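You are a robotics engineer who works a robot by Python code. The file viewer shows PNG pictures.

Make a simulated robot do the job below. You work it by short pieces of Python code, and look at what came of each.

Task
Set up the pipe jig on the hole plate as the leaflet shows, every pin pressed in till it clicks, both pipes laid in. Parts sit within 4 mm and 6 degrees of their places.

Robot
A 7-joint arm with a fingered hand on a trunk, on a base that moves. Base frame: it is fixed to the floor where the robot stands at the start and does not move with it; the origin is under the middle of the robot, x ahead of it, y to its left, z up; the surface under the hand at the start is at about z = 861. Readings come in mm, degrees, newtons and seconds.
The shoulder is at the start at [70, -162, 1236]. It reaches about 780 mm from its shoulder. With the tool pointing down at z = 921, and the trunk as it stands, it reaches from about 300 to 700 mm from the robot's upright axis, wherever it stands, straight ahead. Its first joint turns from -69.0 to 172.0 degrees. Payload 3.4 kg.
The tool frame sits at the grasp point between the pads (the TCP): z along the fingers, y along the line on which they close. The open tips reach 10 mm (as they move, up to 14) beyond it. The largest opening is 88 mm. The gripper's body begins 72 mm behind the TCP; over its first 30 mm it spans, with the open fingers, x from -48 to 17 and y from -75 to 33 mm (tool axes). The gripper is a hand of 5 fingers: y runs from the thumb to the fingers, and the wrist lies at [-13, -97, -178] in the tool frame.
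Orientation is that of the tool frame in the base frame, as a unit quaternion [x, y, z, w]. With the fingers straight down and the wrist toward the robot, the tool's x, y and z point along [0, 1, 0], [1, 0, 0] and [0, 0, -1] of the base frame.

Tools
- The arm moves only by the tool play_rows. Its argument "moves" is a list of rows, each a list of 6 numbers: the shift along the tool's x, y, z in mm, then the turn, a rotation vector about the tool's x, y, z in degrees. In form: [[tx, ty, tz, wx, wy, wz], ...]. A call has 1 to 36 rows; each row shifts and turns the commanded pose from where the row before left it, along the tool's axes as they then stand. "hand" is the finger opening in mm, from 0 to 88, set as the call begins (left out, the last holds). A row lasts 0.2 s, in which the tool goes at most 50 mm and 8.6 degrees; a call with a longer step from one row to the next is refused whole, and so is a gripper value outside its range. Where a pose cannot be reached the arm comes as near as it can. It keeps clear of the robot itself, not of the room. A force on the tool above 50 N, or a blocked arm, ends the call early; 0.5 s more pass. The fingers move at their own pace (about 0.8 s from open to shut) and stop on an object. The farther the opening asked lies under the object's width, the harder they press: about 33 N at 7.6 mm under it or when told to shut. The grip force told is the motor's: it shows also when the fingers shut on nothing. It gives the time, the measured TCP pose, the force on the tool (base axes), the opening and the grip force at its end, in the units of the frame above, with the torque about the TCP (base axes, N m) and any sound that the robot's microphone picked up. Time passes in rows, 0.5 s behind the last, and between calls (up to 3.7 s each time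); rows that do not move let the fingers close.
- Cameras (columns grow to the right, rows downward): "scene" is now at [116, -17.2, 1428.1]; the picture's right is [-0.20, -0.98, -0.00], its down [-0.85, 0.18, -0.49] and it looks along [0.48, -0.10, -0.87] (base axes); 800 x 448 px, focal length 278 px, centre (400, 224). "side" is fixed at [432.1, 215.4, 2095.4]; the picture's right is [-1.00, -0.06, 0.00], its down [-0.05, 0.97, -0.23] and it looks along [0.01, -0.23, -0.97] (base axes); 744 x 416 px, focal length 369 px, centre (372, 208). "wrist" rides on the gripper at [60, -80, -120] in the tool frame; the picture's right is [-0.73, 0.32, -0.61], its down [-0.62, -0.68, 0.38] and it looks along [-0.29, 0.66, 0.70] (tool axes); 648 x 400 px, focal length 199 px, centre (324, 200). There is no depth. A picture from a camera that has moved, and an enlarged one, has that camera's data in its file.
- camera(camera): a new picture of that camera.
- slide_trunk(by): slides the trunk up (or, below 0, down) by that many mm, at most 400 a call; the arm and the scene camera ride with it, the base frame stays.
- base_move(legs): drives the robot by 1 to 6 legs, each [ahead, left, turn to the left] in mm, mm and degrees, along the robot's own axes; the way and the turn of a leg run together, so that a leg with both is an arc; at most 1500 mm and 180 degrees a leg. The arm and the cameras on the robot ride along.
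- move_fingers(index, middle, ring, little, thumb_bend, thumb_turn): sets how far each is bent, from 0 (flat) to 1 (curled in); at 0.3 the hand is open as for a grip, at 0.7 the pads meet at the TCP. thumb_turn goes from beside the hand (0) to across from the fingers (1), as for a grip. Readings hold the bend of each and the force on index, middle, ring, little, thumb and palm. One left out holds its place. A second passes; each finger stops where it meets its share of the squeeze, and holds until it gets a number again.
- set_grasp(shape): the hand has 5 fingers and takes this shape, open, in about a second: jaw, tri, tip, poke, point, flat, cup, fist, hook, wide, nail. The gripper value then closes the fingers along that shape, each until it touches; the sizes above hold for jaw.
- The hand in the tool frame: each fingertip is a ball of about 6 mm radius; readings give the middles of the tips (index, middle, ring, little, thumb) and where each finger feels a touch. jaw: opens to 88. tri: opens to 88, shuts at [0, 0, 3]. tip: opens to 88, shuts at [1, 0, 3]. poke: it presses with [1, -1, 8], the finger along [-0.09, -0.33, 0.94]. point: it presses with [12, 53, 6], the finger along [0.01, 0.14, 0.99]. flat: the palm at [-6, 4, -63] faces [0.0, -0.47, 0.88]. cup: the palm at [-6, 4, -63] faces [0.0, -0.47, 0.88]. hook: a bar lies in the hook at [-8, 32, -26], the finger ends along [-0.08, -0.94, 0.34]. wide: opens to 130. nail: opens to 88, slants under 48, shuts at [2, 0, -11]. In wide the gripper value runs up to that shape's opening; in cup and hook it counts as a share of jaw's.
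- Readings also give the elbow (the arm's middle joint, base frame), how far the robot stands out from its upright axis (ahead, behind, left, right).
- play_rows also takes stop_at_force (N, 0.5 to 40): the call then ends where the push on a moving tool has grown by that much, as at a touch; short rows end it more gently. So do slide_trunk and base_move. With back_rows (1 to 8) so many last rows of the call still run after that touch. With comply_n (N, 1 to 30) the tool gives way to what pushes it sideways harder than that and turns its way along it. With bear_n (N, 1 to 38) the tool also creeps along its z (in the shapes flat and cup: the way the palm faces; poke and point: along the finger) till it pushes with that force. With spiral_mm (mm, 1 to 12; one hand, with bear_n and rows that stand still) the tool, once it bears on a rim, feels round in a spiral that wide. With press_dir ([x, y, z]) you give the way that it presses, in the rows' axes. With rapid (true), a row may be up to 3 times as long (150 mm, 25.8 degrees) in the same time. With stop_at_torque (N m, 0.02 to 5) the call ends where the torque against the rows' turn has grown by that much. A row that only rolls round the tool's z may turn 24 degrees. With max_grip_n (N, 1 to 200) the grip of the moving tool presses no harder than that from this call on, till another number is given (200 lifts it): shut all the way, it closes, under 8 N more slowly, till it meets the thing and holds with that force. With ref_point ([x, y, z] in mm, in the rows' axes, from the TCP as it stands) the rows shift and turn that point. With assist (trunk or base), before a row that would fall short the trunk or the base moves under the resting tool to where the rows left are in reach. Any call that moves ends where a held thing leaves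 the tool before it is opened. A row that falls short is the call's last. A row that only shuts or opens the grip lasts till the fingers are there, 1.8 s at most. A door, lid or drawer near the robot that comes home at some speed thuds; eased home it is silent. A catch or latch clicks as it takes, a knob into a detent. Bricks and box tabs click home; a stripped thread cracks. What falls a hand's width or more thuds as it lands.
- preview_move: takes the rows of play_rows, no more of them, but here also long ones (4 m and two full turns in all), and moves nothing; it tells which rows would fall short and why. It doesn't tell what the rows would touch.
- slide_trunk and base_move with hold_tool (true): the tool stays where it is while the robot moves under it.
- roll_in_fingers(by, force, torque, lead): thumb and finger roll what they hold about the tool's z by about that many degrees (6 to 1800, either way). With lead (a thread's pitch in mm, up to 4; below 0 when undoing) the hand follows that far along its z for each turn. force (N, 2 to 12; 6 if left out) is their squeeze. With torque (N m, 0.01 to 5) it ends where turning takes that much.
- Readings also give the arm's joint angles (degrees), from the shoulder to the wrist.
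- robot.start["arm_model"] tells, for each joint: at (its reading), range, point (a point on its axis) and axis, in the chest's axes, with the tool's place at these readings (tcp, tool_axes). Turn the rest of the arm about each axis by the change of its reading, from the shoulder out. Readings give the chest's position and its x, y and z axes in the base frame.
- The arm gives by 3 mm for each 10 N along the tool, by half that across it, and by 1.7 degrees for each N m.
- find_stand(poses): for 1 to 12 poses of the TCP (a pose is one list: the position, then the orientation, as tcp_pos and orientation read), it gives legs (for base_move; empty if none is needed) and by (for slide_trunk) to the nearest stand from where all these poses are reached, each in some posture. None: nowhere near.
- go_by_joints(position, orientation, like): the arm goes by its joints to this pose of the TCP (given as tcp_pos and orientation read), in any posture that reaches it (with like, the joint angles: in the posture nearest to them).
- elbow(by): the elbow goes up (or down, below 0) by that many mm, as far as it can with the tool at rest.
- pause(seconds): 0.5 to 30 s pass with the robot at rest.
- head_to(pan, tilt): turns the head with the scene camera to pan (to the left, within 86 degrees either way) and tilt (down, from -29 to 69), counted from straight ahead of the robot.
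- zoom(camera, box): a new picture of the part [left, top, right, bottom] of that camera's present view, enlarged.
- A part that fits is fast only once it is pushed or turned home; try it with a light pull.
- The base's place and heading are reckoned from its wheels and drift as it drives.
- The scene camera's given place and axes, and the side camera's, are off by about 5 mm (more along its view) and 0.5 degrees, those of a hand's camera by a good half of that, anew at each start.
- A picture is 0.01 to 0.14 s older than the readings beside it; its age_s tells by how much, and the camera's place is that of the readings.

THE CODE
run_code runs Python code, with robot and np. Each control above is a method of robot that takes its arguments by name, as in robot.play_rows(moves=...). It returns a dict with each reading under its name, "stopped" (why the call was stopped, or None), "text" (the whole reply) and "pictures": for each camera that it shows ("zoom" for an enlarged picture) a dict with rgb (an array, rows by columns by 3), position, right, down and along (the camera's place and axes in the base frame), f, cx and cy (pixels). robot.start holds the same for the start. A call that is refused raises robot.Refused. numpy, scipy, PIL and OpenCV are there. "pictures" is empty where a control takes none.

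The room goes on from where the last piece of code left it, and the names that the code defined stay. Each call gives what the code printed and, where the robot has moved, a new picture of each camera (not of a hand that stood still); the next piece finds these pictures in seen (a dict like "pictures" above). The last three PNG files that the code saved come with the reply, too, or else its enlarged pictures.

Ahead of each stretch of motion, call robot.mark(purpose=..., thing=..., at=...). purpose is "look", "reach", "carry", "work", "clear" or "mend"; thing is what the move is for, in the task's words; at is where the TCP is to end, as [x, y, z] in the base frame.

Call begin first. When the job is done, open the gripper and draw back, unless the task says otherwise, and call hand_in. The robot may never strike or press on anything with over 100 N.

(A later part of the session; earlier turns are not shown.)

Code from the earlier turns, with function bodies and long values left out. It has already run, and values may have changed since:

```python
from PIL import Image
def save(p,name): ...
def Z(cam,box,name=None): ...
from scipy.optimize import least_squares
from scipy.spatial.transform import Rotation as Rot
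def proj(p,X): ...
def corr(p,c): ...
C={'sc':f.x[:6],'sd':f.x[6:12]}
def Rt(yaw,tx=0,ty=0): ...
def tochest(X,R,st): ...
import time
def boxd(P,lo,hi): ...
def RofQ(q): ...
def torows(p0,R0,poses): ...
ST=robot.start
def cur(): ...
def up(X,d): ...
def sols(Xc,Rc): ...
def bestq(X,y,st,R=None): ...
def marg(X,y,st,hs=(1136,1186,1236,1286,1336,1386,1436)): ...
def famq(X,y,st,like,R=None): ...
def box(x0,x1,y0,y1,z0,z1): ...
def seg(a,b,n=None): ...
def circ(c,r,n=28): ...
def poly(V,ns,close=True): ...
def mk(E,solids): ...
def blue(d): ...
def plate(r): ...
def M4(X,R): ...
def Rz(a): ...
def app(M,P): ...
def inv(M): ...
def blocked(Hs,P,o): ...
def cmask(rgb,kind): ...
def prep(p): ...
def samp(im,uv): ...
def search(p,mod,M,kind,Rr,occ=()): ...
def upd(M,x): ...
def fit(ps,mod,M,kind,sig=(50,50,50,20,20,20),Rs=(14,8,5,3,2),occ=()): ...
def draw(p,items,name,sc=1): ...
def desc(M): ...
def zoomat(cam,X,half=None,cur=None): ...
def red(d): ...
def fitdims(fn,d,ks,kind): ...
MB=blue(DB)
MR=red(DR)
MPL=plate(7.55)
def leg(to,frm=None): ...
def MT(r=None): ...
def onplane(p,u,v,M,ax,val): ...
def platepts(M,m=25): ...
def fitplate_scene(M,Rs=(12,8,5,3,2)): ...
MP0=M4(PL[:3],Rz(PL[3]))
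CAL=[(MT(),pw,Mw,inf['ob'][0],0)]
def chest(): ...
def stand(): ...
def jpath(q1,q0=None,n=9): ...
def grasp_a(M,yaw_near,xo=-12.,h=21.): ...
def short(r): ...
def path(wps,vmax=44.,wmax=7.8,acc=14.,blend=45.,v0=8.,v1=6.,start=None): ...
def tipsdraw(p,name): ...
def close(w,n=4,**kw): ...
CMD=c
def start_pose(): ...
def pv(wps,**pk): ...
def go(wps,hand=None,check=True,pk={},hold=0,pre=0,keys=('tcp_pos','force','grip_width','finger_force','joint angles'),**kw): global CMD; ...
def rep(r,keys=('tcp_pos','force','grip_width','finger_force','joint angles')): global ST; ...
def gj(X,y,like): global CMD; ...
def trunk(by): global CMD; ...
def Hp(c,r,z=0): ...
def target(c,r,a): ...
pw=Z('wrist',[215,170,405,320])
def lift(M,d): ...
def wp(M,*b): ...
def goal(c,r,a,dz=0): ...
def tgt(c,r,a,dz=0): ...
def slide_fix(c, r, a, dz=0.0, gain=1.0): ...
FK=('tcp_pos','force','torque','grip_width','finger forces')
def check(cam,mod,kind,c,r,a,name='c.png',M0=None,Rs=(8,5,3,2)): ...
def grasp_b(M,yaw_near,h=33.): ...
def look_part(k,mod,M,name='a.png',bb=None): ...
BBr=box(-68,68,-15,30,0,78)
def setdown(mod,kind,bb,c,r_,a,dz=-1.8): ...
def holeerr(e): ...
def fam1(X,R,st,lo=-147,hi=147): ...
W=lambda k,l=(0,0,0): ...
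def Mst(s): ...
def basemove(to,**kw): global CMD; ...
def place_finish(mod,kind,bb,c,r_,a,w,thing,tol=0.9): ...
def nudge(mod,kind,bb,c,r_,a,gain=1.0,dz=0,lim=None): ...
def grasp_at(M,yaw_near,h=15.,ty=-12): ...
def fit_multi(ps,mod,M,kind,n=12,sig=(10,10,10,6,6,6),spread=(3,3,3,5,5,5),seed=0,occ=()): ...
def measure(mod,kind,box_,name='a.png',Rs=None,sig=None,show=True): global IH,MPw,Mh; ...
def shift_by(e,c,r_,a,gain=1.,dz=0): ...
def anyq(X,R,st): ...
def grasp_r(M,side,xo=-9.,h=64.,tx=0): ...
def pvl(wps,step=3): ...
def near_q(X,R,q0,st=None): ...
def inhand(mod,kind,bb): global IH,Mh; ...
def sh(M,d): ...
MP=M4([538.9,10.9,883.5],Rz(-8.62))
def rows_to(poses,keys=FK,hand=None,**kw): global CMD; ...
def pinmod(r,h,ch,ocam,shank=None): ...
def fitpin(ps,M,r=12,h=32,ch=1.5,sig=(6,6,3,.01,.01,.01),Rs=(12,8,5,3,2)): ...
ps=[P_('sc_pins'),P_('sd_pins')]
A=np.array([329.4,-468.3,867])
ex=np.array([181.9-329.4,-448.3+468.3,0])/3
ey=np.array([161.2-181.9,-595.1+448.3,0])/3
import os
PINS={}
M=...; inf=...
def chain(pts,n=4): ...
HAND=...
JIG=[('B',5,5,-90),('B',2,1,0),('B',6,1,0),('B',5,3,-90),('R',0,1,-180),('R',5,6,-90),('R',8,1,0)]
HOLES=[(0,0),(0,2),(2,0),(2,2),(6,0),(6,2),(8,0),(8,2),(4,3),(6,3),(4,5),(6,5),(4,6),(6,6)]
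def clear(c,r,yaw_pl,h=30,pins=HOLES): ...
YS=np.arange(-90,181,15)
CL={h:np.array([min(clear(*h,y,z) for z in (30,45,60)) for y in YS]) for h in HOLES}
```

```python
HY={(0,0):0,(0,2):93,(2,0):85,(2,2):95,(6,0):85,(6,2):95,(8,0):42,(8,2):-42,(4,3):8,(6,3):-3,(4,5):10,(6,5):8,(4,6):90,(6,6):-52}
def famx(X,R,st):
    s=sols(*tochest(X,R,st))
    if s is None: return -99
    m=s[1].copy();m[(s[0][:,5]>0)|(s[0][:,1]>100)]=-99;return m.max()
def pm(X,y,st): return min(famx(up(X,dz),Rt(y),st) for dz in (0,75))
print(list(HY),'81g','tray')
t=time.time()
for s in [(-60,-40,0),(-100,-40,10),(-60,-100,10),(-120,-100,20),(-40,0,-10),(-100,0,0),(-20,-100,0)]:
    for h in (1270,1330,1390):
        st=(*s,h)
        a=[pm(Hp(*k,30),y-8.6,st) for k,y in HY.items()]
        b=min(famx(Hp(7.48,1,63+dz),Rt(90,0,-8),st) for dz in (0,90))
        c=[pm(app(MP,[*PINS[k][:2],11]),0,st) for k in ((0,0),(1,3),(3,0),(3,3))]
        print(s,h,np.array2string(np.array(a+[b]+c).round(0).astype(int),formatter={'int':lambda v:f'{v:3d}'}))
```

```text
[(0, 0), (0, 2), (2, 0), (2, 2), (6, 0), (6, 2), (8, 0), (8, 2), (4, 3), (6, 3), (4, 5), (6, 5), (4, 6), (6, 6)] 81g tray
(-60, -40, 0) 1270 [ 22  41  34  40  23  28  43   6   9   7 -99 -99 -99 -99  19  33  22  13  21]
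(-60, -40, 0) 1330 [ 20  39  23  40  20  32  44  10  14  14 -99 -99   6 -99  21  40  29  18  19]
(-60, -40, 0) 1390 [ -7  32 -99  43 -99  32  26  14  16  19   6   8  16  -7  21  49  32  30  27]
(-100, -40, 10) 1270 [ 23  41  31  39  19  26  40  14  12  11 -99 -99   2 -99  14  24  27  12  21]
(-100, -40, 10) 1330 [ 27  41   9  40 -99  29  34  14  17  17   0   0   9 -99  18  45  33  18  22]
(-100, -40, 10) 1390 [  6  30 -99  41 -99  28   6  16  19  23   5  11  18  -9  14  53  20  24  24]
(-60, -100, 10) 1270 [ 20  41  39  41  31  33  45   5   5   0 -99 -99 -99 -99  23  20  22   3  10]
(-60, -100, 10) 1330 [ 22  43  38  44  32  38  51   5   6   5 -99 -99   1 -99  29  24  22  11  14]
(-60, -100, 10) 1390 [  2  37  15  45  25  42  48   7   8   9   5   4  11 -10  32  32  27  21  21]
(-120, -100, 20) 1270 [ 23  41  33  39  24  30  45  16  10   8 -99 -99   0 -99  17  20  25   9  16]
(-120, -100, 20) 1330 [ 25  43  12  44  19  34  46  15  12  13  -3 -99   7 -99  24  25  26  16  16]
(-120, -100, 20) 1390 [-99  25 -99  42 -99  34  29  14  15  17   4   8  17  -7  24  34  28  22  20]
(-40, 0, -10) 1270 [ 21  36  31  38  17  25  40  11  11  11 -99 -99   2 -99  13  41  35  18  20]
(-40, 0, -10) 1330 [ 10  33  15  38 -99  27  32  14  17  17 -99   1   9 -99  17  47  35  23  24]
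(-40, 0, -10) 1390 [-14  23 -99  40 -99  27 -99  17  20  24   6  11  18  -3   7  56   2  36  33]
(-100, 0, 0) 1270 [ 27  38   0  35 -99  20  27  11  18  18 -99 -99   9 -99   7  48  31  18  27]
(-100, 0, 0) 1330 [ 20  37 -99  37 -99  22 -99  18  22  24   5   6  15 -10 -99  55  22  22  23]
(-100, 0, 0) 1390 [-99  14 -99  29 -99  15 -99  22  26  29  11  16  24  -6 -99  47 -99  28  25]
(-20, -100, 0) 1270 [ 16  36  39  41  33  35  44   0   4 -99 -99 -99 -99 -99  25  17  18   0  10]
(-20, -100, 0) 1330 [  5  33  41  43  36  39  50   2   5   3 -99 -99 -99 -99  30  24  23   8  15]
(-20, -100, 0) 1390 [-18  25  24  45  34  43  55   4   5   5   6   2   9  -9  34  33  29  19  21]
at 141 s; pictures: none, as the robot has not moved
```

```python
M=M4([376.5,313.8,849.0],Rz(79.55));GM,gy=grasp_r(M,'g',xo=-12.5,h=61)
r=go([wp(GM)],pk=dict(vmax=14,acc=5,v0=5,v1=2.5))
r=close(0,3)
pa=zoomat('wrist',app(M,BBr*1.1));Mh,inf=fit_multi([pa],MR,M,'R');print(desc(Mh),inf['n'],inf['inl'],desc(inv(MT())@Mh));draw(pa,[(MR,Mh,(255,255,0))],'a.png')
print(app(inv(Mh)@MT(),[t for t in ST['touch'] if t]))
P1=(-70,-70,8)
IHx=M4([2,-23.5,66],Rot.from_euler('ZYX',[-172,-8,-176],degrees=True).as_matrix())
E=target(8,1,0)@inv(IHx);print('target yaw',np.degrees(np.arctan2(E[1,1],E[0,1])),E[:3,3])
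pre=Mst(ST['robot x, y, heading'])@inv(Mst(P1))@lift(E,64+55);print(pre[:3,3])
wps=[wp(lift(CMD,90),35),wp(pre)]
print(pvl(wps))
```

```text
t=142.8 stop=None yaw=169.6 tcp_pos=[350.2, 307.4, 908.9] force=[0.7, -0.2, 0.5] grip_width=41.6 finger_force=0.2 joint angles=[65.7, 12.7, -114.6, 64.6, 119.2, -65.4, -117.8] 
   rows 6 err [ 1.4  1.2 -1.1] [-0.09 -0.07  0.06]
t=145.0 stop=None yaw=169.8 tcp_pos=[351.1, 307.6, 910.1] force=[1.3, 2.1, 0.5] grip_width=2.7 finger_force=33.5 finger forces=[18.1, 8.4, 3.6, 2.3, 32.5, 0.0] fingertips=[[4.7, 8.7, 3.2], [-7.3, 7.6, 2.8], [-23.2, 8.4, 0.4], [-36.3, 7.1, -9.2], [1.7, -7.2, 2.3]] {'mean force': [-0.27, 0.55, 0.25], 'touch': [[4.6, 6.3, 3.3], [-7.3, 5.0, 3.6], [-22.9, 4.0, -0.2], [-36.4, 2.9, -9.7], [1.2, -3.3, 2.0]]}
[378.86 313.44 849.21  75.45   0.04   0.29] 339 326 [ -10.75  -26.19   60.92 -175.68    0.03 -179.61]
[[-17.72  31.63  57.42]
 [ -5.76  31.23  57.11]
 [  9.88  31.43  60.9 ]
 [ 23.43  31.41  70.4 ]
 [-13.61  22.32  58.78]]
target yaw 89.33297761256347 [ 423.37 -347.8   946.88]
[ 488.97   -5.81 1065.88]
('every row is in reach', 16)
at 145 s; pictures: scene, wrist, side, a.png
```

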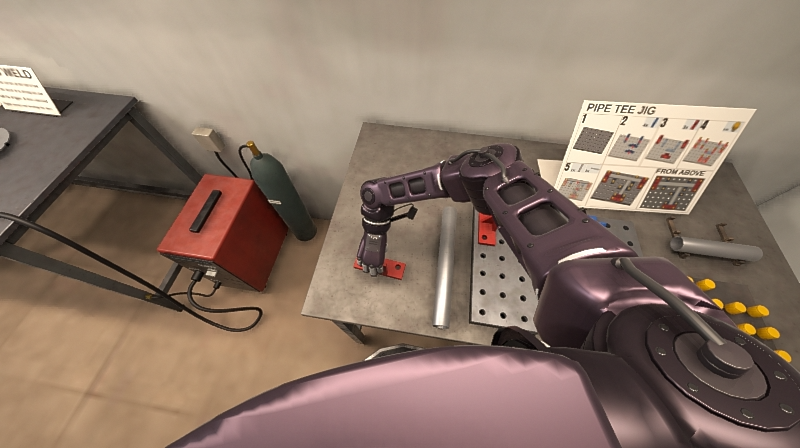

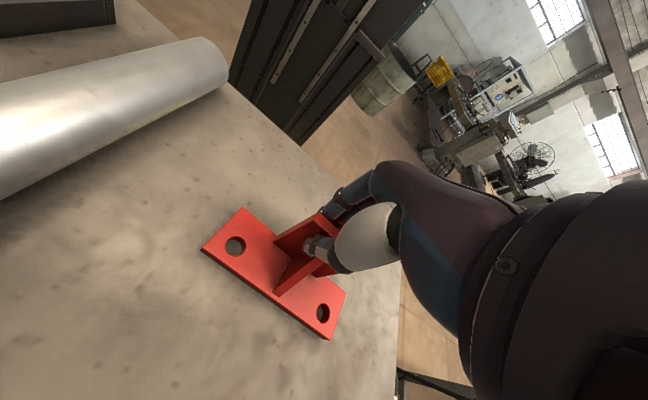

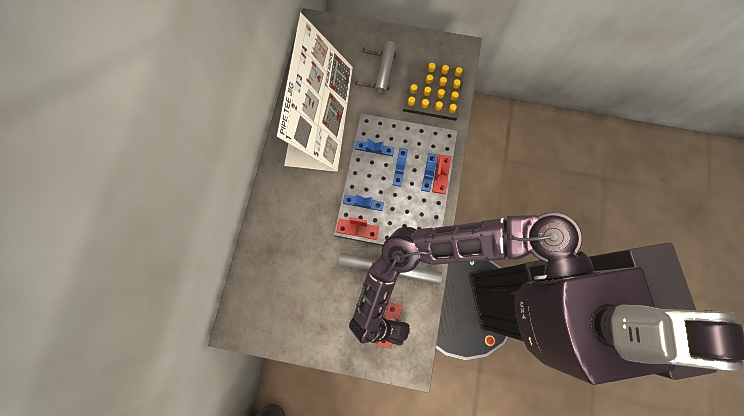

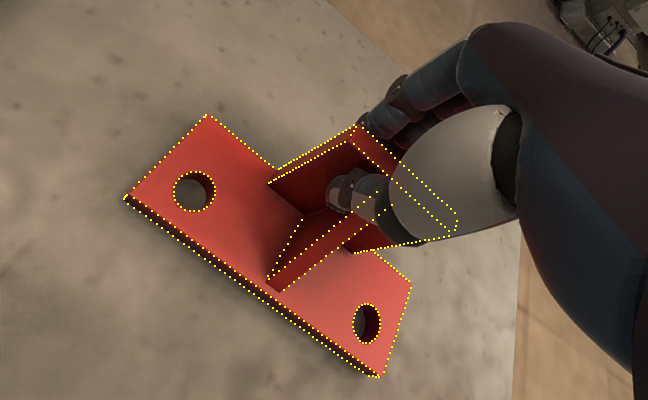

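```python
robot.mark(purpose='carry',thing='red stop',at=E[:3,3].tolist())
r=go([wp(lift(CMD,100),35),wp(pre)],pk=dict(vmax=32,wmax=7,acc=7,v0=4,v1=6),keys=FK+('joint angles',))
IH=IHx.copy();inf=inhand(MR,'R',BBr)
if inf['inl']>150 and app(Mh,BBr)[:,2].min()>972:
    r=basemove(P1);STAND=4
    r=trunk(-64)
    inf=inhand(MR,'R',BBr)
    D=measure(MR,'R',BBr);print('rel',desc(inv(tgt(8,1,0))@D))
```

```text
t=149.9 stop=None yaw=93.6 tcp_pos=[490.5, -5.0, 1065.0] force=[0.1, -0.1, -8.4] torque=[0.1, 0.07, 0.02] grip_width=1.4 finger forces=[20.6, 7.0, 2.2, 0.0, 30.9, 0.0] joint angles=[86.5, 72.3, -112.0, 85.7, 126.1, -51.2, -90.0] 
   rows 19 err [ 1.5  0.8 -0.9] [-0.11  0.17  0.14]
hang [ 495.96  -29.78 1003.49   -5.15    3.48    0.39] 333 320 in hand [   2.75  -18.73   64.48 -171.6   -11.51 -175.66] thumb at [-12.77  21.54  59.6 ] lowest 999.3
t=152.0 stop=None yaw=89.2 tcp_pos=[420.3, -346.2, 1064.9] force=[0.5, -0.4, -8.2] grip_width=1.4 robot x, y, heading=[-69.3, -62.8, 7.8] chest position=[-66.5, -69.6, 1382.4] 
t=153.4 stop=None yaw=89.3 tcp_pos=[421.8, -343.7, 1002.0] force=[-0.1, -0.8, -9.0] grip_width=2.1 finger_force=32.7 chest position=[-67.2, -65.3, 1321.2] 
hang [ 426.68 -368.33  939.78   -6.07    4.31    1.14] 338 303 in hand [   1.44  -16.5    63.18 -175.04  -12.11 -174.38] thumb at [-12.72  17.93  57.24] lowest 934.4
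part [ 426.57 -368.41  940.06   -6.03    4.45    1.  ] 338 309 0.31
plate [540.86   4.27 883.4   -8.75   0.19  -0.04] 265 264 0.24
rel [-6.44 14.23 56.24  2.72  4.26  1.03]
at 153 s; pictures: scene, wrist, side, a.png
```

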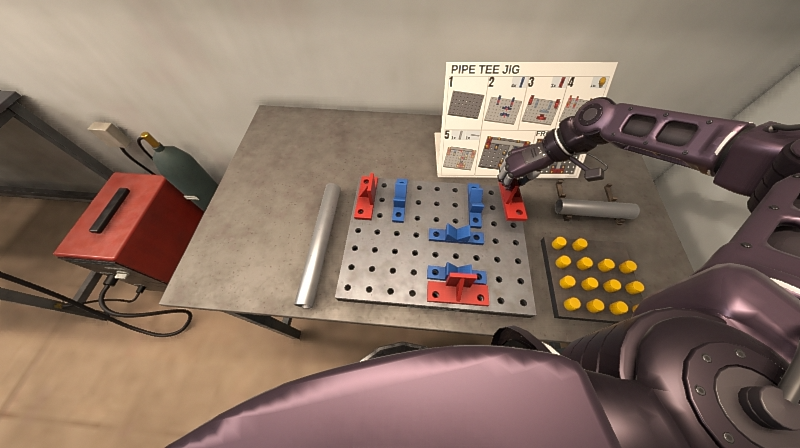

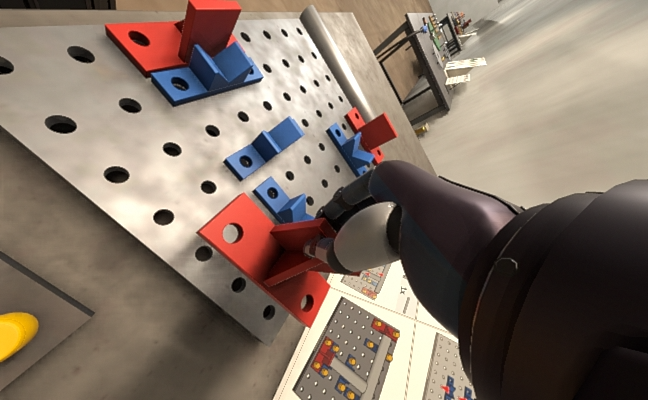

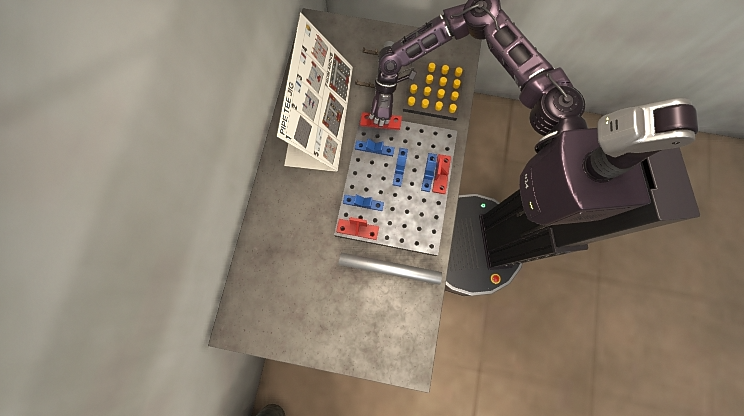

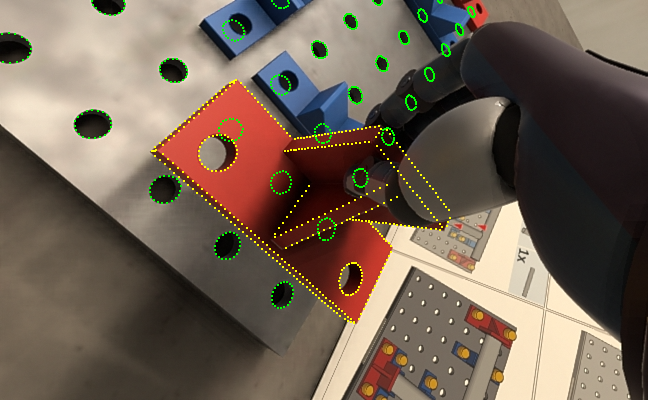

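```python
MP=M4([540.9,4.3,883.3],Rz(-8.72))
PLACED=[((MB if k=='B' else MR),MP@tgt(c,r_,a)) for k,c,r_,a in JIG[:6]]
E=goal(8,1,0,0)
go([wp(lift(E,25),12),wp(lift(E,8))],pk=dict(vmax=14,wmax=4,acc=4,v0=6,v1=3),keys=FK+('joint angles',))
D=measure(MR,'R',BBr);e=desc(inv(tgt(8,1,0))@D);print('rel',e)
E=goal(8,1,0,0)
go([wp(lift(E,3),2),wp(lift(E,-2.6))],pk=dict(vmax=4,wmax=3,acc=2,v0=3,v1=1.5),keys=FK)
D=measure(MR,'R',BBr);e=desc(inv(tgt(8,1,0))@D);print('rel',e,holeerr(e),'in hand',desc(IH))
check('side',MR,'R',8,1,0,M0=tgt(8,1,0)@M4([e[0],e[1],0],Rz(e[3])))
```

```text
t=155.8 stop=None yaw=85.9 tcp_pos=[422.4, -355.8, 952.4] force=[-0.4, 0.2, -8.7] torque=[0.1, 0.09, -0.01] grip_width=2.1 finger forces=[19.7, 7.8, 3.0, 1.4, 37.2, 0.0] joint angles=[77.9, 71.5, -111.7, 83.5, 127.2, -40.1, -95.4] 
   rows 7 err [1.3 3.4 1. ] [-0.09  0.05 -0.24]
part [ 431.38 -383.36  889.27   -9.27    0.44    0.4 ] 341 316 0.32
plate [542.54   4.   882.09  -8.91   0.06  -0.11] 139 139 0.19
rel [ 0.2   0.08  6.38 -0.36  0.37  0.51]
t=156.7 stop=None yaw=86.4 tcp_pos=[421.6, -356.2, 945.1] force=[-2.3, 0.7, -3.9] torque=[0.04, 0.1, -0.01] grip_width=2.1 finger forces=[19.6, 7.7, 3.0, 1.4, 38.2, 0.0] 
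   rows 4 err [1.2 2.6 2.9] [ 0.17 -0.08 -0.03]
part [ 429.08 -383.38  883.     -8.75    0.1     0.05] 349 320 0.28
plate [540.93   4.91 883.27  -8.82   0.07  -0.07] 131 127 0.23
rel [-0.98 -0.85 -0.82  0.07  0.03  0.12] 1.3424656603624645 in hand [   2.73  -16.58   62.46 -174.74  -12.57 -173.99]
side rel [-1.15 -0.98  0.18] 180 0.41 239 222 0.16
at 157 s; pictures: scene, wrist, side, a.png, c.png
```

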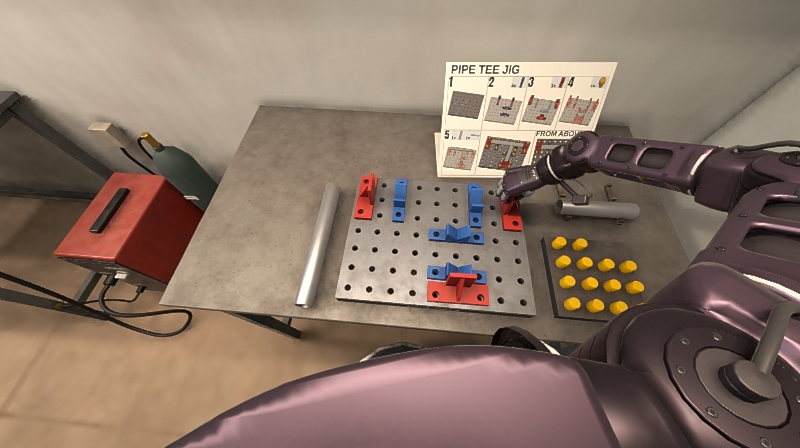

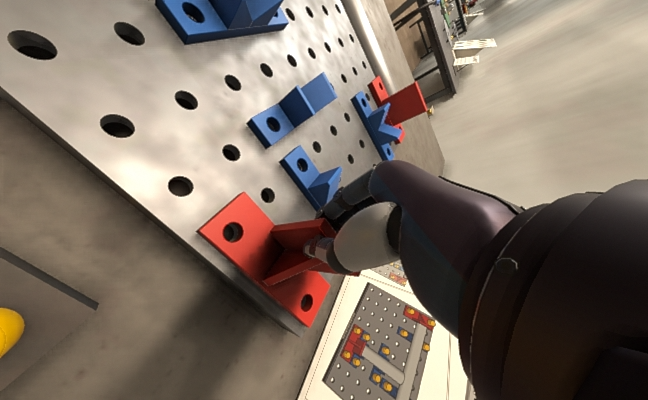

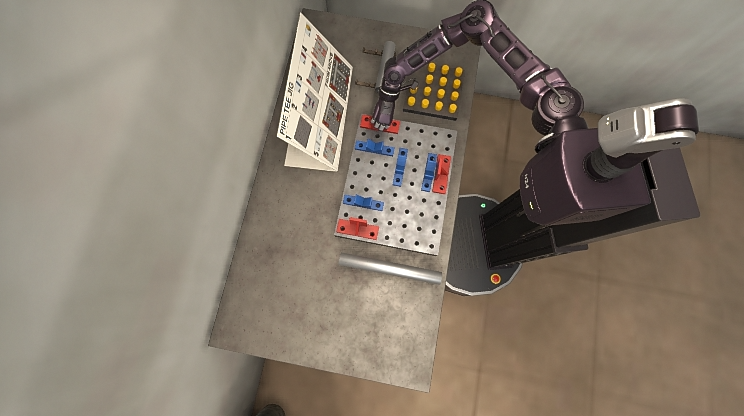

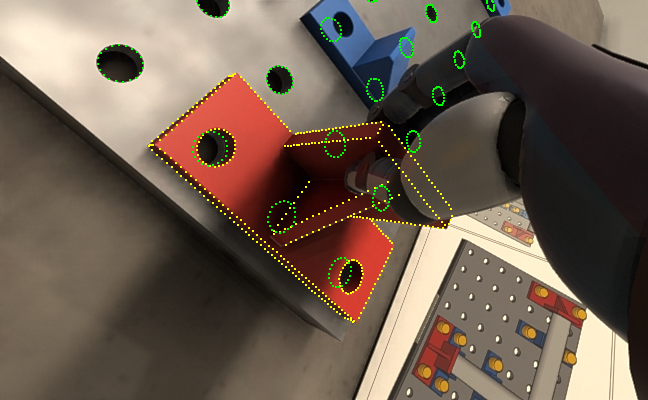

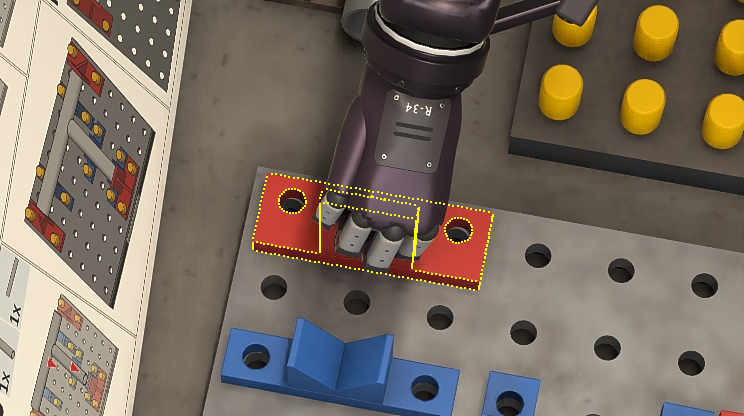

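```python
rows_to([sh(CMD,0.7*MP[:3,1]+[0,0,-0.6])])
robot.mark(purpose='clear',thing='red stop',at=up(CMD[:3,3],50).tolist())
close(36,1);e=check('side',MR,'R',8,1,0);print(holeerr(e))
```

```text
t=157.1 stop=None yaw=86.3 tcp_pos=[421.5, -355.8, 945.0] force=[0.1, -1.6, -2.2] torque=[0.05, 0.06, -0.03] grip_width=2.1 finger forces=[19.0, 7.7, 3.0, 1.6, 38.2, 0.0] 
t=160.0 stop=None yaw=86.5 tcp_pos=[421.5, -355.7, 945.1] force=[0.0, 0.3, 0.3] grip_width=37.3 finger_force=0.1 finger forces=[0.0, 0.0, 0.0, 0.1, 0.0, 0.0] fingertips=[[5.0, 23.4, 2.9], [-10.2, 24.2, 3.4], [-23.2, 25.5, -0.3], [-35.8, 26.2, -10.9], [-0.3, -24.6, 1.5]] {'mean force': [0.11, -0.06, -1.2]}
side rel [-1.62 -0.92 -0.1 ] 184 0.41 215 210 0.16
1.9058592031152575
at 160 s; pictures: scene, wrist, side, c.png
```

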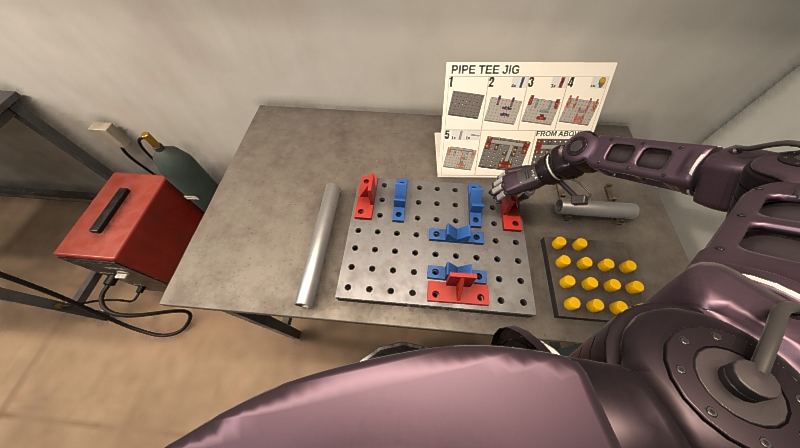

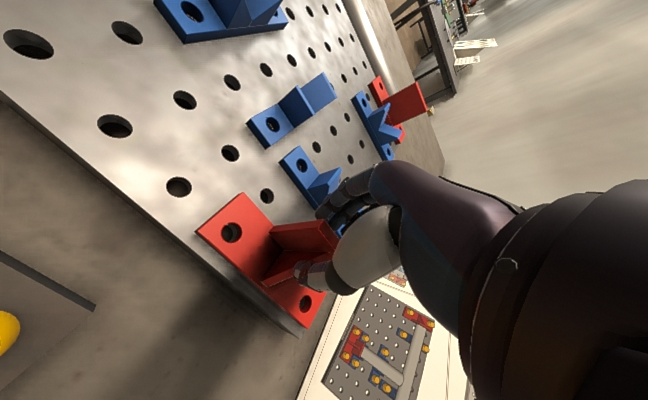

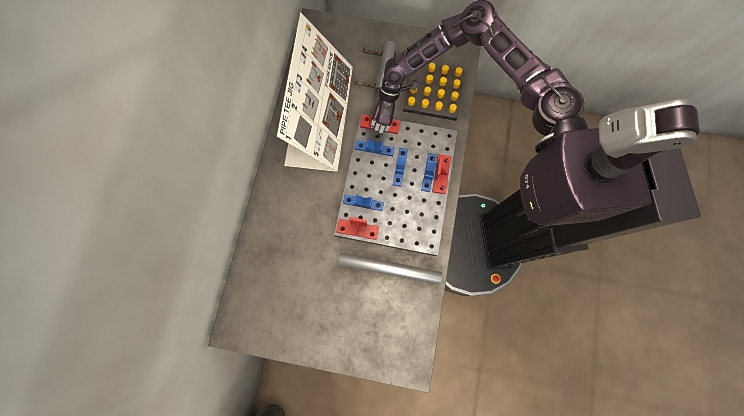

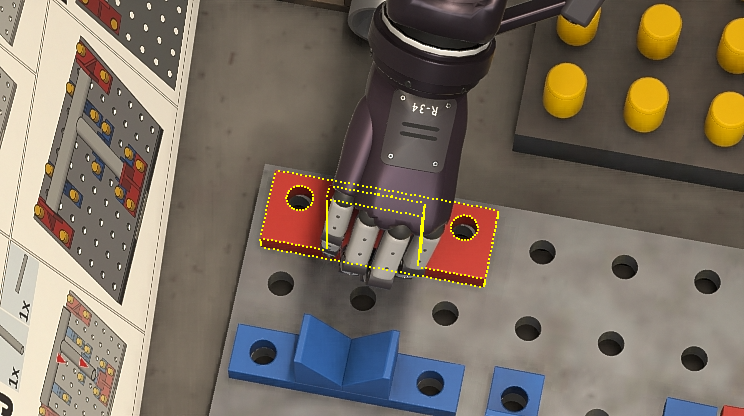

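```python
PLACED.append((MR,MP@tgt(8,1,0)))
def camM(p):
    R=np.stack([p['right'],p['down'],p['along']],1).astype(float);U,_,Vt=np.linalg.svd(R);return M4(p['position'],U@Vt)
data=[(camM(p),inv(camM(p))@Mw,(1 if s==0 else s)) for c,p,Mw,ob,s in CAL if s!='R1']
def resx(x):
    X=M4(x[:3],Rot.from_rotvec(x[3:6],degrees=True).as_matrix());r=[x[:3]/3,x[3:6]/0.3]
    for Cm,Pc,s in data:
        y=x[6+4*(s-1):6+4*s];Pt=M4([540+y[0],10+y[1],883+y[2]],Rz(-8.5+y[3]));Pe=Cm@X@Pc
        q=app(inv(Pt),app(Cm,[0,0,150]));q[2]=0
        r+=[(app(Pe,q)-app(Pt,q))/0.7,Rot.from_matrix(Pe[:3,:3]@Pt[:3,:3].T).as_rotvec(degrees=True)/0.08]
    return np.concatenate(r)
f=least_squares(resx,np.zeros(22),loss='soft_l1');print(f.x,np.sqrt(np.mean(f.fun**2)),len(data))
cov=np.linalg.inv(f.jac.T@f.jac);print(np.sqrt(np.diag(cov))[:6])
CW=f.x[:6].copy()
Cm=camM(pw);X=M4(CW[:3],Rot.from_rotvec(CW[3:],degrees=True).as_matrix())
CT=np.array([inv(c)@camM(p) for c,p,_,_,s in CAL]);CT0=M4(np.median(CT[:,:3,3],0),Rot.from_matrix(CT[:,:3,:3]).mean().as_matrix())
print('shift of a point at the TCP, tool axes',app(CT0@X@inv(CT0),[0,0,0]),app(CT0@X@inv(CT0),[0,0,50]),CT0[:3,3])
```

```text
[ 0.35 -1.8  -0.5  -0.1   0.11 -0.17 -0.04  3.25  1.13  0.12  1.35 -0.45  0.94 -0.21 -0.08  1.26  0.73 -0.09  0.77 -4.57  1.66 -0.3 ] 0.7620931875824783 25
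[1.26 0.69 1.18 0.07 0.04 0.07]
shift of a point at the TCP, tool axes [ 0.59  0.91 -1.4 ] [ 0.4   0.87 48.6 ] [  59.61  -79.09 -120.42]
at 160 s; pictures: none, as the robot has not moved
```

```python
_Z=Z
def Z(cam,box,name=None):
    p=_Z(cam,box,name);return corr(p,CW) if cam=='wrist' else p
MP=M4([540.8,5.4,884.6],Rz(-8.8))
PLACED=[((MB if k=='B' else MR),MP@tgt(c,r_,a)) for k,c,r_,a in JIG]
CMD[:3,3]+=[1.0,2.5,0.5]
def sync(g=0.35): CMD[:3,3]+=g*(np.array(ST['tcp_pos'])-CMD[:3,3])
def pinxy(i,j): return np.array([-145.1-50*i,-505.3-50*j])
PH=24.8;PZ=-6.9  # head height, head bottom against the plate top
def pinM(i,j): return MP@M4([*pinxy(i,j),PZ],np.eye(3))
def pinG(i,j,y): return M4(app(MP,[*pinxy(i,j),PZ+PH-8]),Rt(y))
G=pinG(0,0,76);print(G[:3,3])
robot.mark(purpose='reach',thing='pin',at=G[:3,3].tolist())
r=go([wp(sh(CMD,[-2,0,50]),20),wp(lift(G,85),30),wp(lift(G,38))]);sync()
r=rep(robot.set_grasp(shape='tri'))
p=zoomat('wrist',app(pinM(0,0),box(-60,60,-60,60,0,25)))
items=[]
for k in ((0,0),(1,0),(1,1),(0,1)):
    M,inf=fitpin([p],pinM(*k),12,PH,1.0,sig=(6,6,1,.01,.01,.01));print(k,(M[:3,3]-pinM(*k)[:3,3]).round(1),inf['n'],inf['inl'],inf['med']);items.append((inf['mods'][0],M,(255,0,0)))
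draw(p,items,'a.png')
e=check('side',MR,'R',8,1,0,name=None)
```

```text
[ 320.1  -471.75  894.5 ]
t=162.5 stop=None yaw=76.2 tcp_pos=[319.5, -472.6, 933.4] force=[1.0, 0.2, -0.2] grip_width=37.3 finger_force=0.1 joint angles=[66.0, 82.5, -111.0, 70.0, 151.8, -55.0, -116.7] 
   rows 9 err [-0.6 -0.8  0.9] [-0.21  0.14  0.22]
t=163.4 stop=None yaw=76.2 tcp_pos=[320.1, -471.8, 932.5] force=[1.1, -0.2, 0.2] grip_width=80.6 finger_force=0.2 joint angles=[65.9, 82.3, -111.0, 69.7, 152.0, -55.1, -116.8] 
(0, 0) [-1.9 -0.7  0.1] 53 41 0.34
(1, 0) [-1.3 -0.3  0.3] 60 59 0.35
(1, 1) [-1.3 -0.3 -0.1] 61 53 0.27
(0, 1) [-1.7 -0.2  0.3] 43 36 0.19
side rel [-1.64 -0.89 -0.08] 184 0.41 374 341 0.21
at 166 s; pictures: scene, wrist, side, a.png
```

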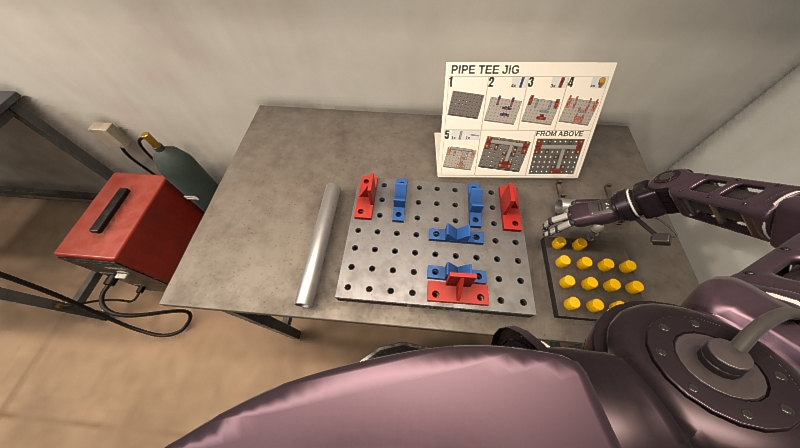

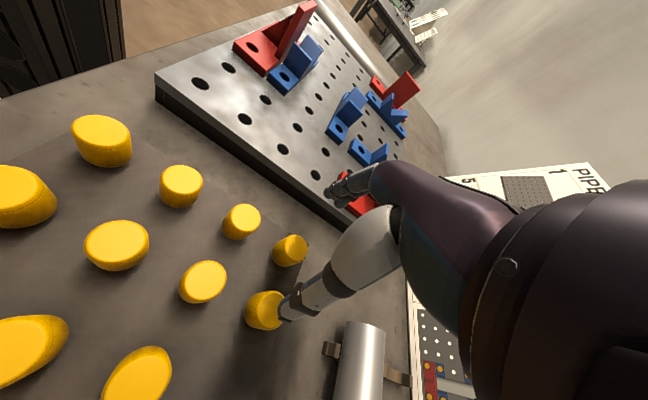

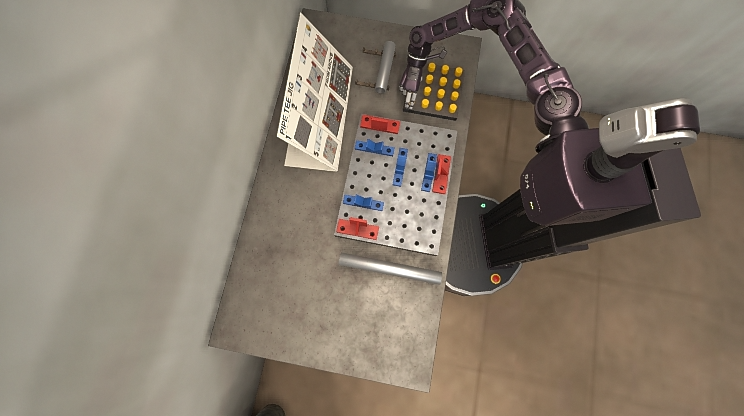

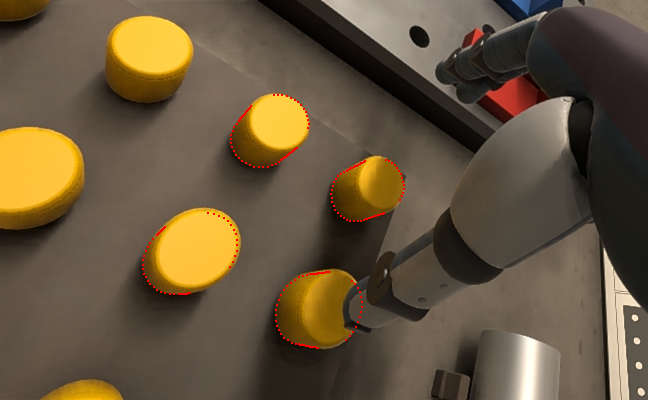

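```python
POFF=np.array([-1.0,-0.3,0])
def pinG(i,j,y): return M4(app(MP,[*pinxy(i,j),PZ+PH-8])+POFF,Rt(y))
G=pinG(0,0,76)
r=go([wp(G)],hand=38,pk=dict(vmax=12,acc=4,v0=3,v1=2.5));sync()
r=close(0,2,max_grip_n=22)
if r['finger_force']>15 and r['grip_width']>8:
    robot.mark(purpose='carry',thing='pin',at=Hp(6,0,29).tolist())
    r=go([wp(lift(CMD,45))],pk=dict(vmax=12,acc=4,v0=4,v1=8),keys=FK+('fingertips',))
    p=Z('wrist',[260,185,368,290],'a.png');p=zoomat('scene',app(CMD,box(-40,40,-40,40,-30,50)));save(p,'b.png')
```

```text
t=169.8 stop=None yaw=76.3 tcp_pos=[320.7, -472.6, 895.3] force=[-1.3, -0.3, -0.8] grip_width=37.6 finger_force=0.1 joint angles=[53.7, 77.1, -103.8, 62.4, 156.8, -54.6, -122.8] 
   rows 7 err [ 1.6 -0.5  0.8] [-0.21  0.14  0.33]
t=171.5 stop=None yaw=76.2 tcp_pos=[321.2, -472.7, 894.9] force=[-0.5, -0.1, -0.8] grip_width=15.6 finger_force=21.9 finger forces=[11.8, 12.4, 0.1, 0.0, 21.4, 0.0] fingertips=[[6.8, 15.2, 3.0], [-7.5, 13.9, 2.8], [-21.5, -5.9, -50.6], [-30.1, -6.4, -56.2], [-0.1, -14.7, 2.1]] {'mean force': [-0.02, -0.01, -0.02], 'touch': [[5.7, 11.5, 2.6], [-6.1, 12.5, 4.2], None, None, [0.4, -10.9, 1.8]]}
t=173.2 stop=None yaw=76.1 tcp_pos=[319.8, -470.7, 939.9] force=[-0.5, 0.0, -0.8] torque=[0.0, 0.03, -0.06] grip_width=15.5 finger forces=[11.5, 12.3, 0.0, 0.1, 21.2, 0.1] fingertips=[[6.8, 15.2, 3.0], [-7.5, 13.9, 2.8], [-21.3, -4.8, -54.7], [-30.7, -5.0, -58.9], [-0.1, -14.7, 2.1]] {'touch': [[6.4, 12.2, 2.6], [-5.6, 11.6, 4.2], None, None, [0.2, -11.5, 2.0]]}
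   rows 6 err [0.1 1.5 0.1] [ 0.34 -0.04  0.11]
at 173 s; pictures: scene, wrist, side, a.png, b.png
```

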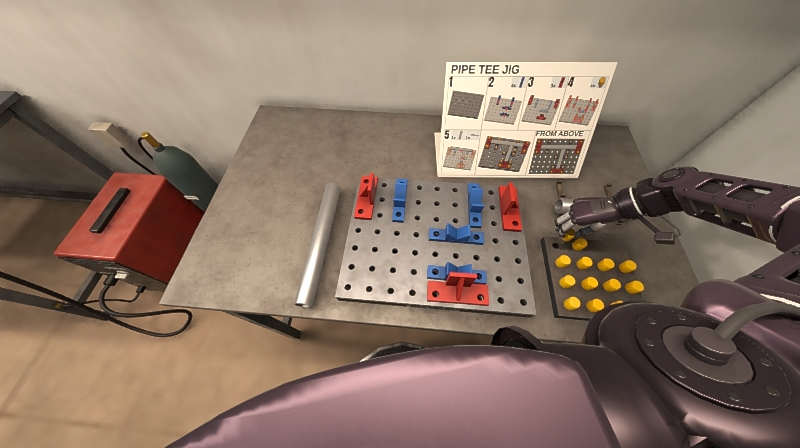

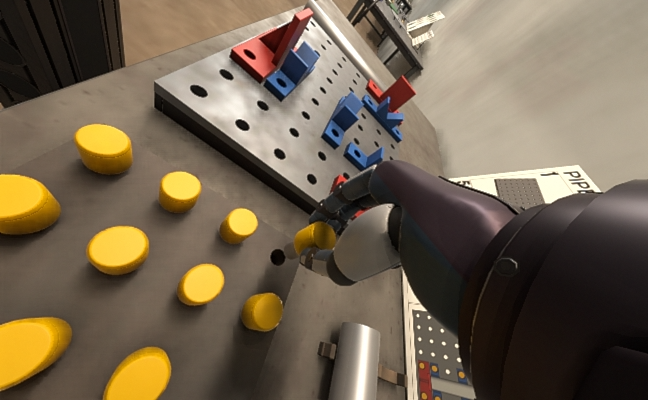

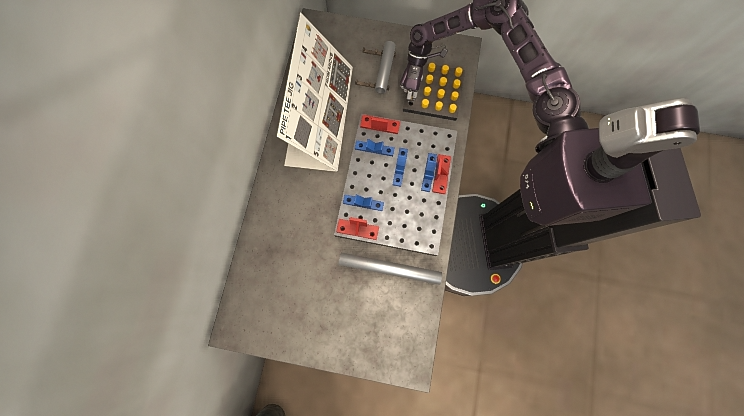

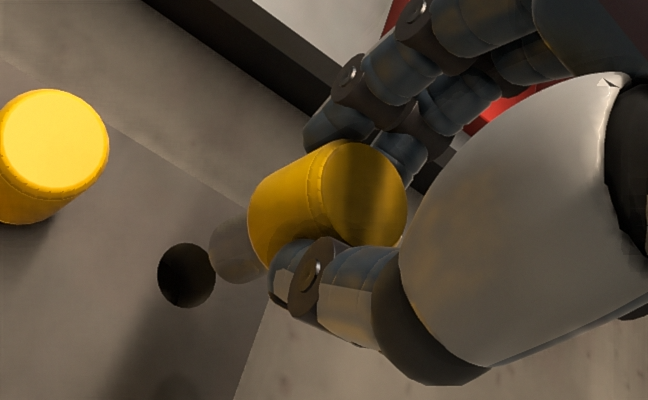

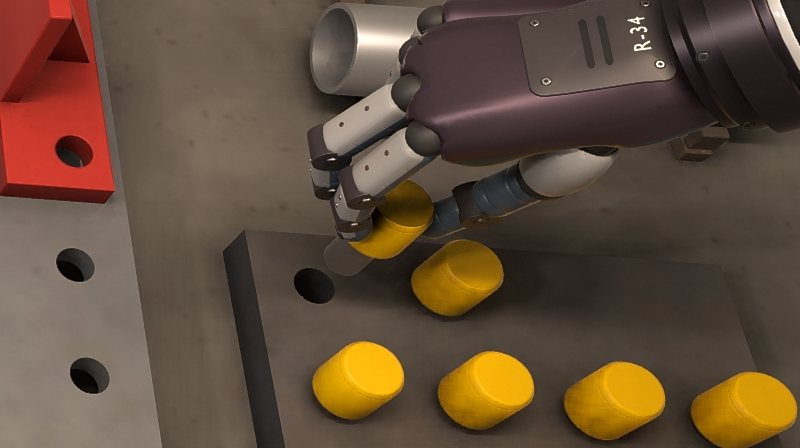

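```python
def pinfull(ocam,rs=7.,L=27.5,tip=0.):
    m=pinmod(12,PH,1.0,ocam);d=np.array(ocam[:2]);a0=np.arctan2(d[1],d[0]);b=np.arccos(rs/np.linalg.norm(d));E=[(m['P'],m['T'])]
    for s in (-1,1):
        u=np.array([np.cos(a0+s*b),np.sin(a0+s*b),0]);E.append(seg(u*rs+[0,0,-L+tip],u*rs+[0,0,-10],8))
    t=a0+np.linspace(-b,b,14);E.append((np.c_[(rs-tip)*np.cos(t),(rs-tip)*np.sin(t),0*t-L],np.c_[-np.sin(t),np.cos(t),0*t]))
    return mk(E,[])
IP0=M4([0,0,PH-8],np.diag([1.,-1,-1]))
pw=Z('wrist',[260,205,368,272]);psc=corr(zoomat('scene',app(CMD,box(-40,40,-40,40,-30,50))),C['sc'])
Mp,inf=fitpin([pw],CMD@IP0,12,PH,1.0,sig=(5,5,3,5,5,.01));print(desc(inv(CMD)@Mp),inf['n'],inf['inl'],inf['med'])
g=lambda p:dict(p,rgb=np.clip((p['rgb']/255.)**0.6*255,0,255).astype(np.uint8))
draw(g(pw),[(pinfull(app(inv(Mp),pw['position'])),Mp,(255,0,0))],'a.png',sc=2)
Ms,inf=fitpin([psc],M4(Mp[:3,3]+[2,3,-3],Mp[:3,:3]),12,PH,1.0,sig=(8,8,1,.1,.1,.01),Rs=(20,12,8,5,3,2));print(inf['n'],inf['inl'],Ms[:3,3]-Mp[:3,3])
draw(g(psc),[(pinfull(app(inv(Ms),psc['position'])),Ms,(255,0,0))],'t.png',sc=4);u,v=proj(psc,Ms[:3,3])[0]*4;Image.open('t.png').crop((u-400,v-250,u+300,v+250)).save('b.png');os.remove('t.png')
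```

```text
[ -0.62   2.49  16.55   0.03  -1.73 177.84] 37 32 0.22
31 21 [ 2.23 -2.64 -2.99]
at 173 s; pictures: a.png, b.png
```

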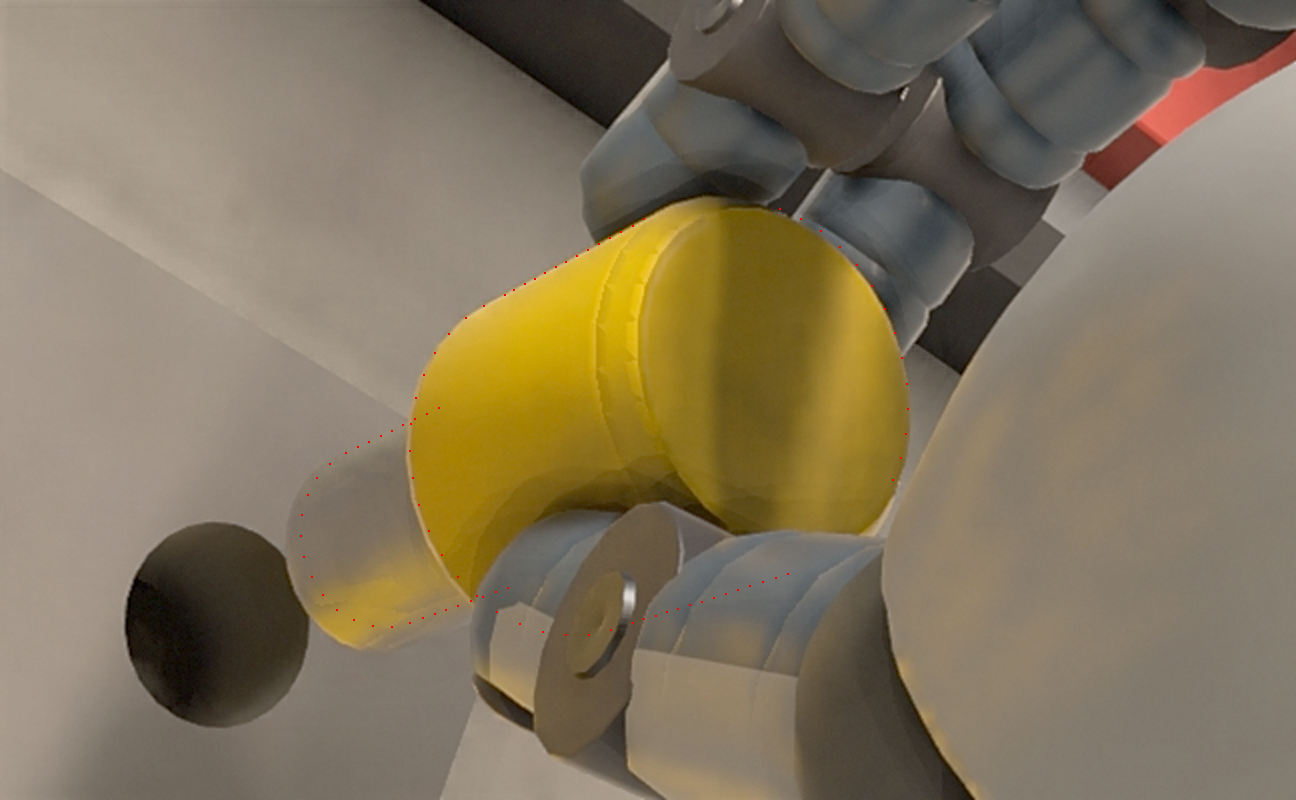

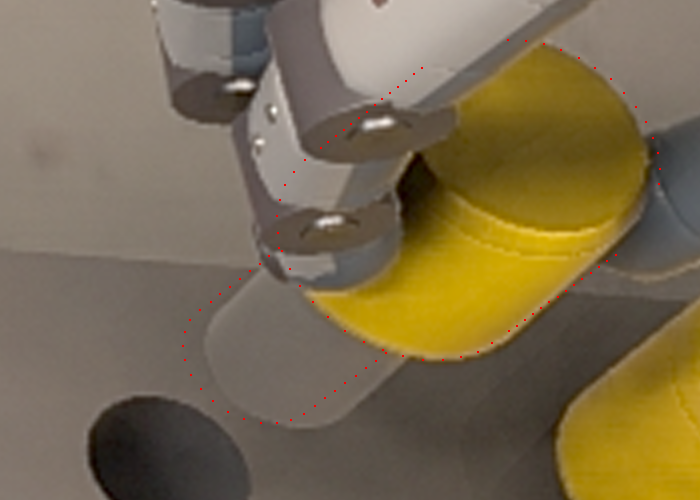

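```python
LS=27.5
def holeTCP(c,r,y,tiph): return M4(Hp(c,r,tiph+LS+PH-8),Rt(y))
E=holeTCP(6,0,76,18)
r=go([(CMD[:3,3]+[10,15,60],76,30),(app(MP,[-45,-372,140]),76,45),wp(lift(E,45),25),wp(E)],pk=dict(vmax=36,acc=10,v0=10,v1=3));sync()
pw=Z('wrist',[250,205,358,272],'a.png');pb=Z('wrist',[30,140,450,400])
psc=corr(zoomat('scene',app(CMD,box(-40,40,-40,40,-30,60))),C['sc']);save(psc,'b.png')
MPw,inf=fit([pb],MPL,MP,'P',Rs=(14,10,6,3,2),sig=(10,10,10,1,1,1),occ=PLACED);print('plate',desc(MPw),inf['n'],inf['inl'],inf['med']);draw(pb,[(MPL,MPw,(0,255,0))]+[(m,MPw@inv(MP)@M,(255,255,0)) for m,M in PLACED],'c.png')
```

```text
t=176.4 stop=None yaw=76.1 tcp_pos=[494.4, -290.3, 946.0] force=[-0.4, -0.5, -0.2] grip_width=15.6 finger_force=21.8 joint angles=[65.8, 52.3, -90.2, 56.6, 129.4, -55.1, -84.7] 
   rows 14 err [-0.5  0.8 -0.9] [ 0.34 -0.04  0.11]
plate [540.37   4.86 883.46  -8.84   0.    -0.05] 194 192 0.22
at 176 s; pictures: scene, wrist, side, a.png, b.png, c.png
```

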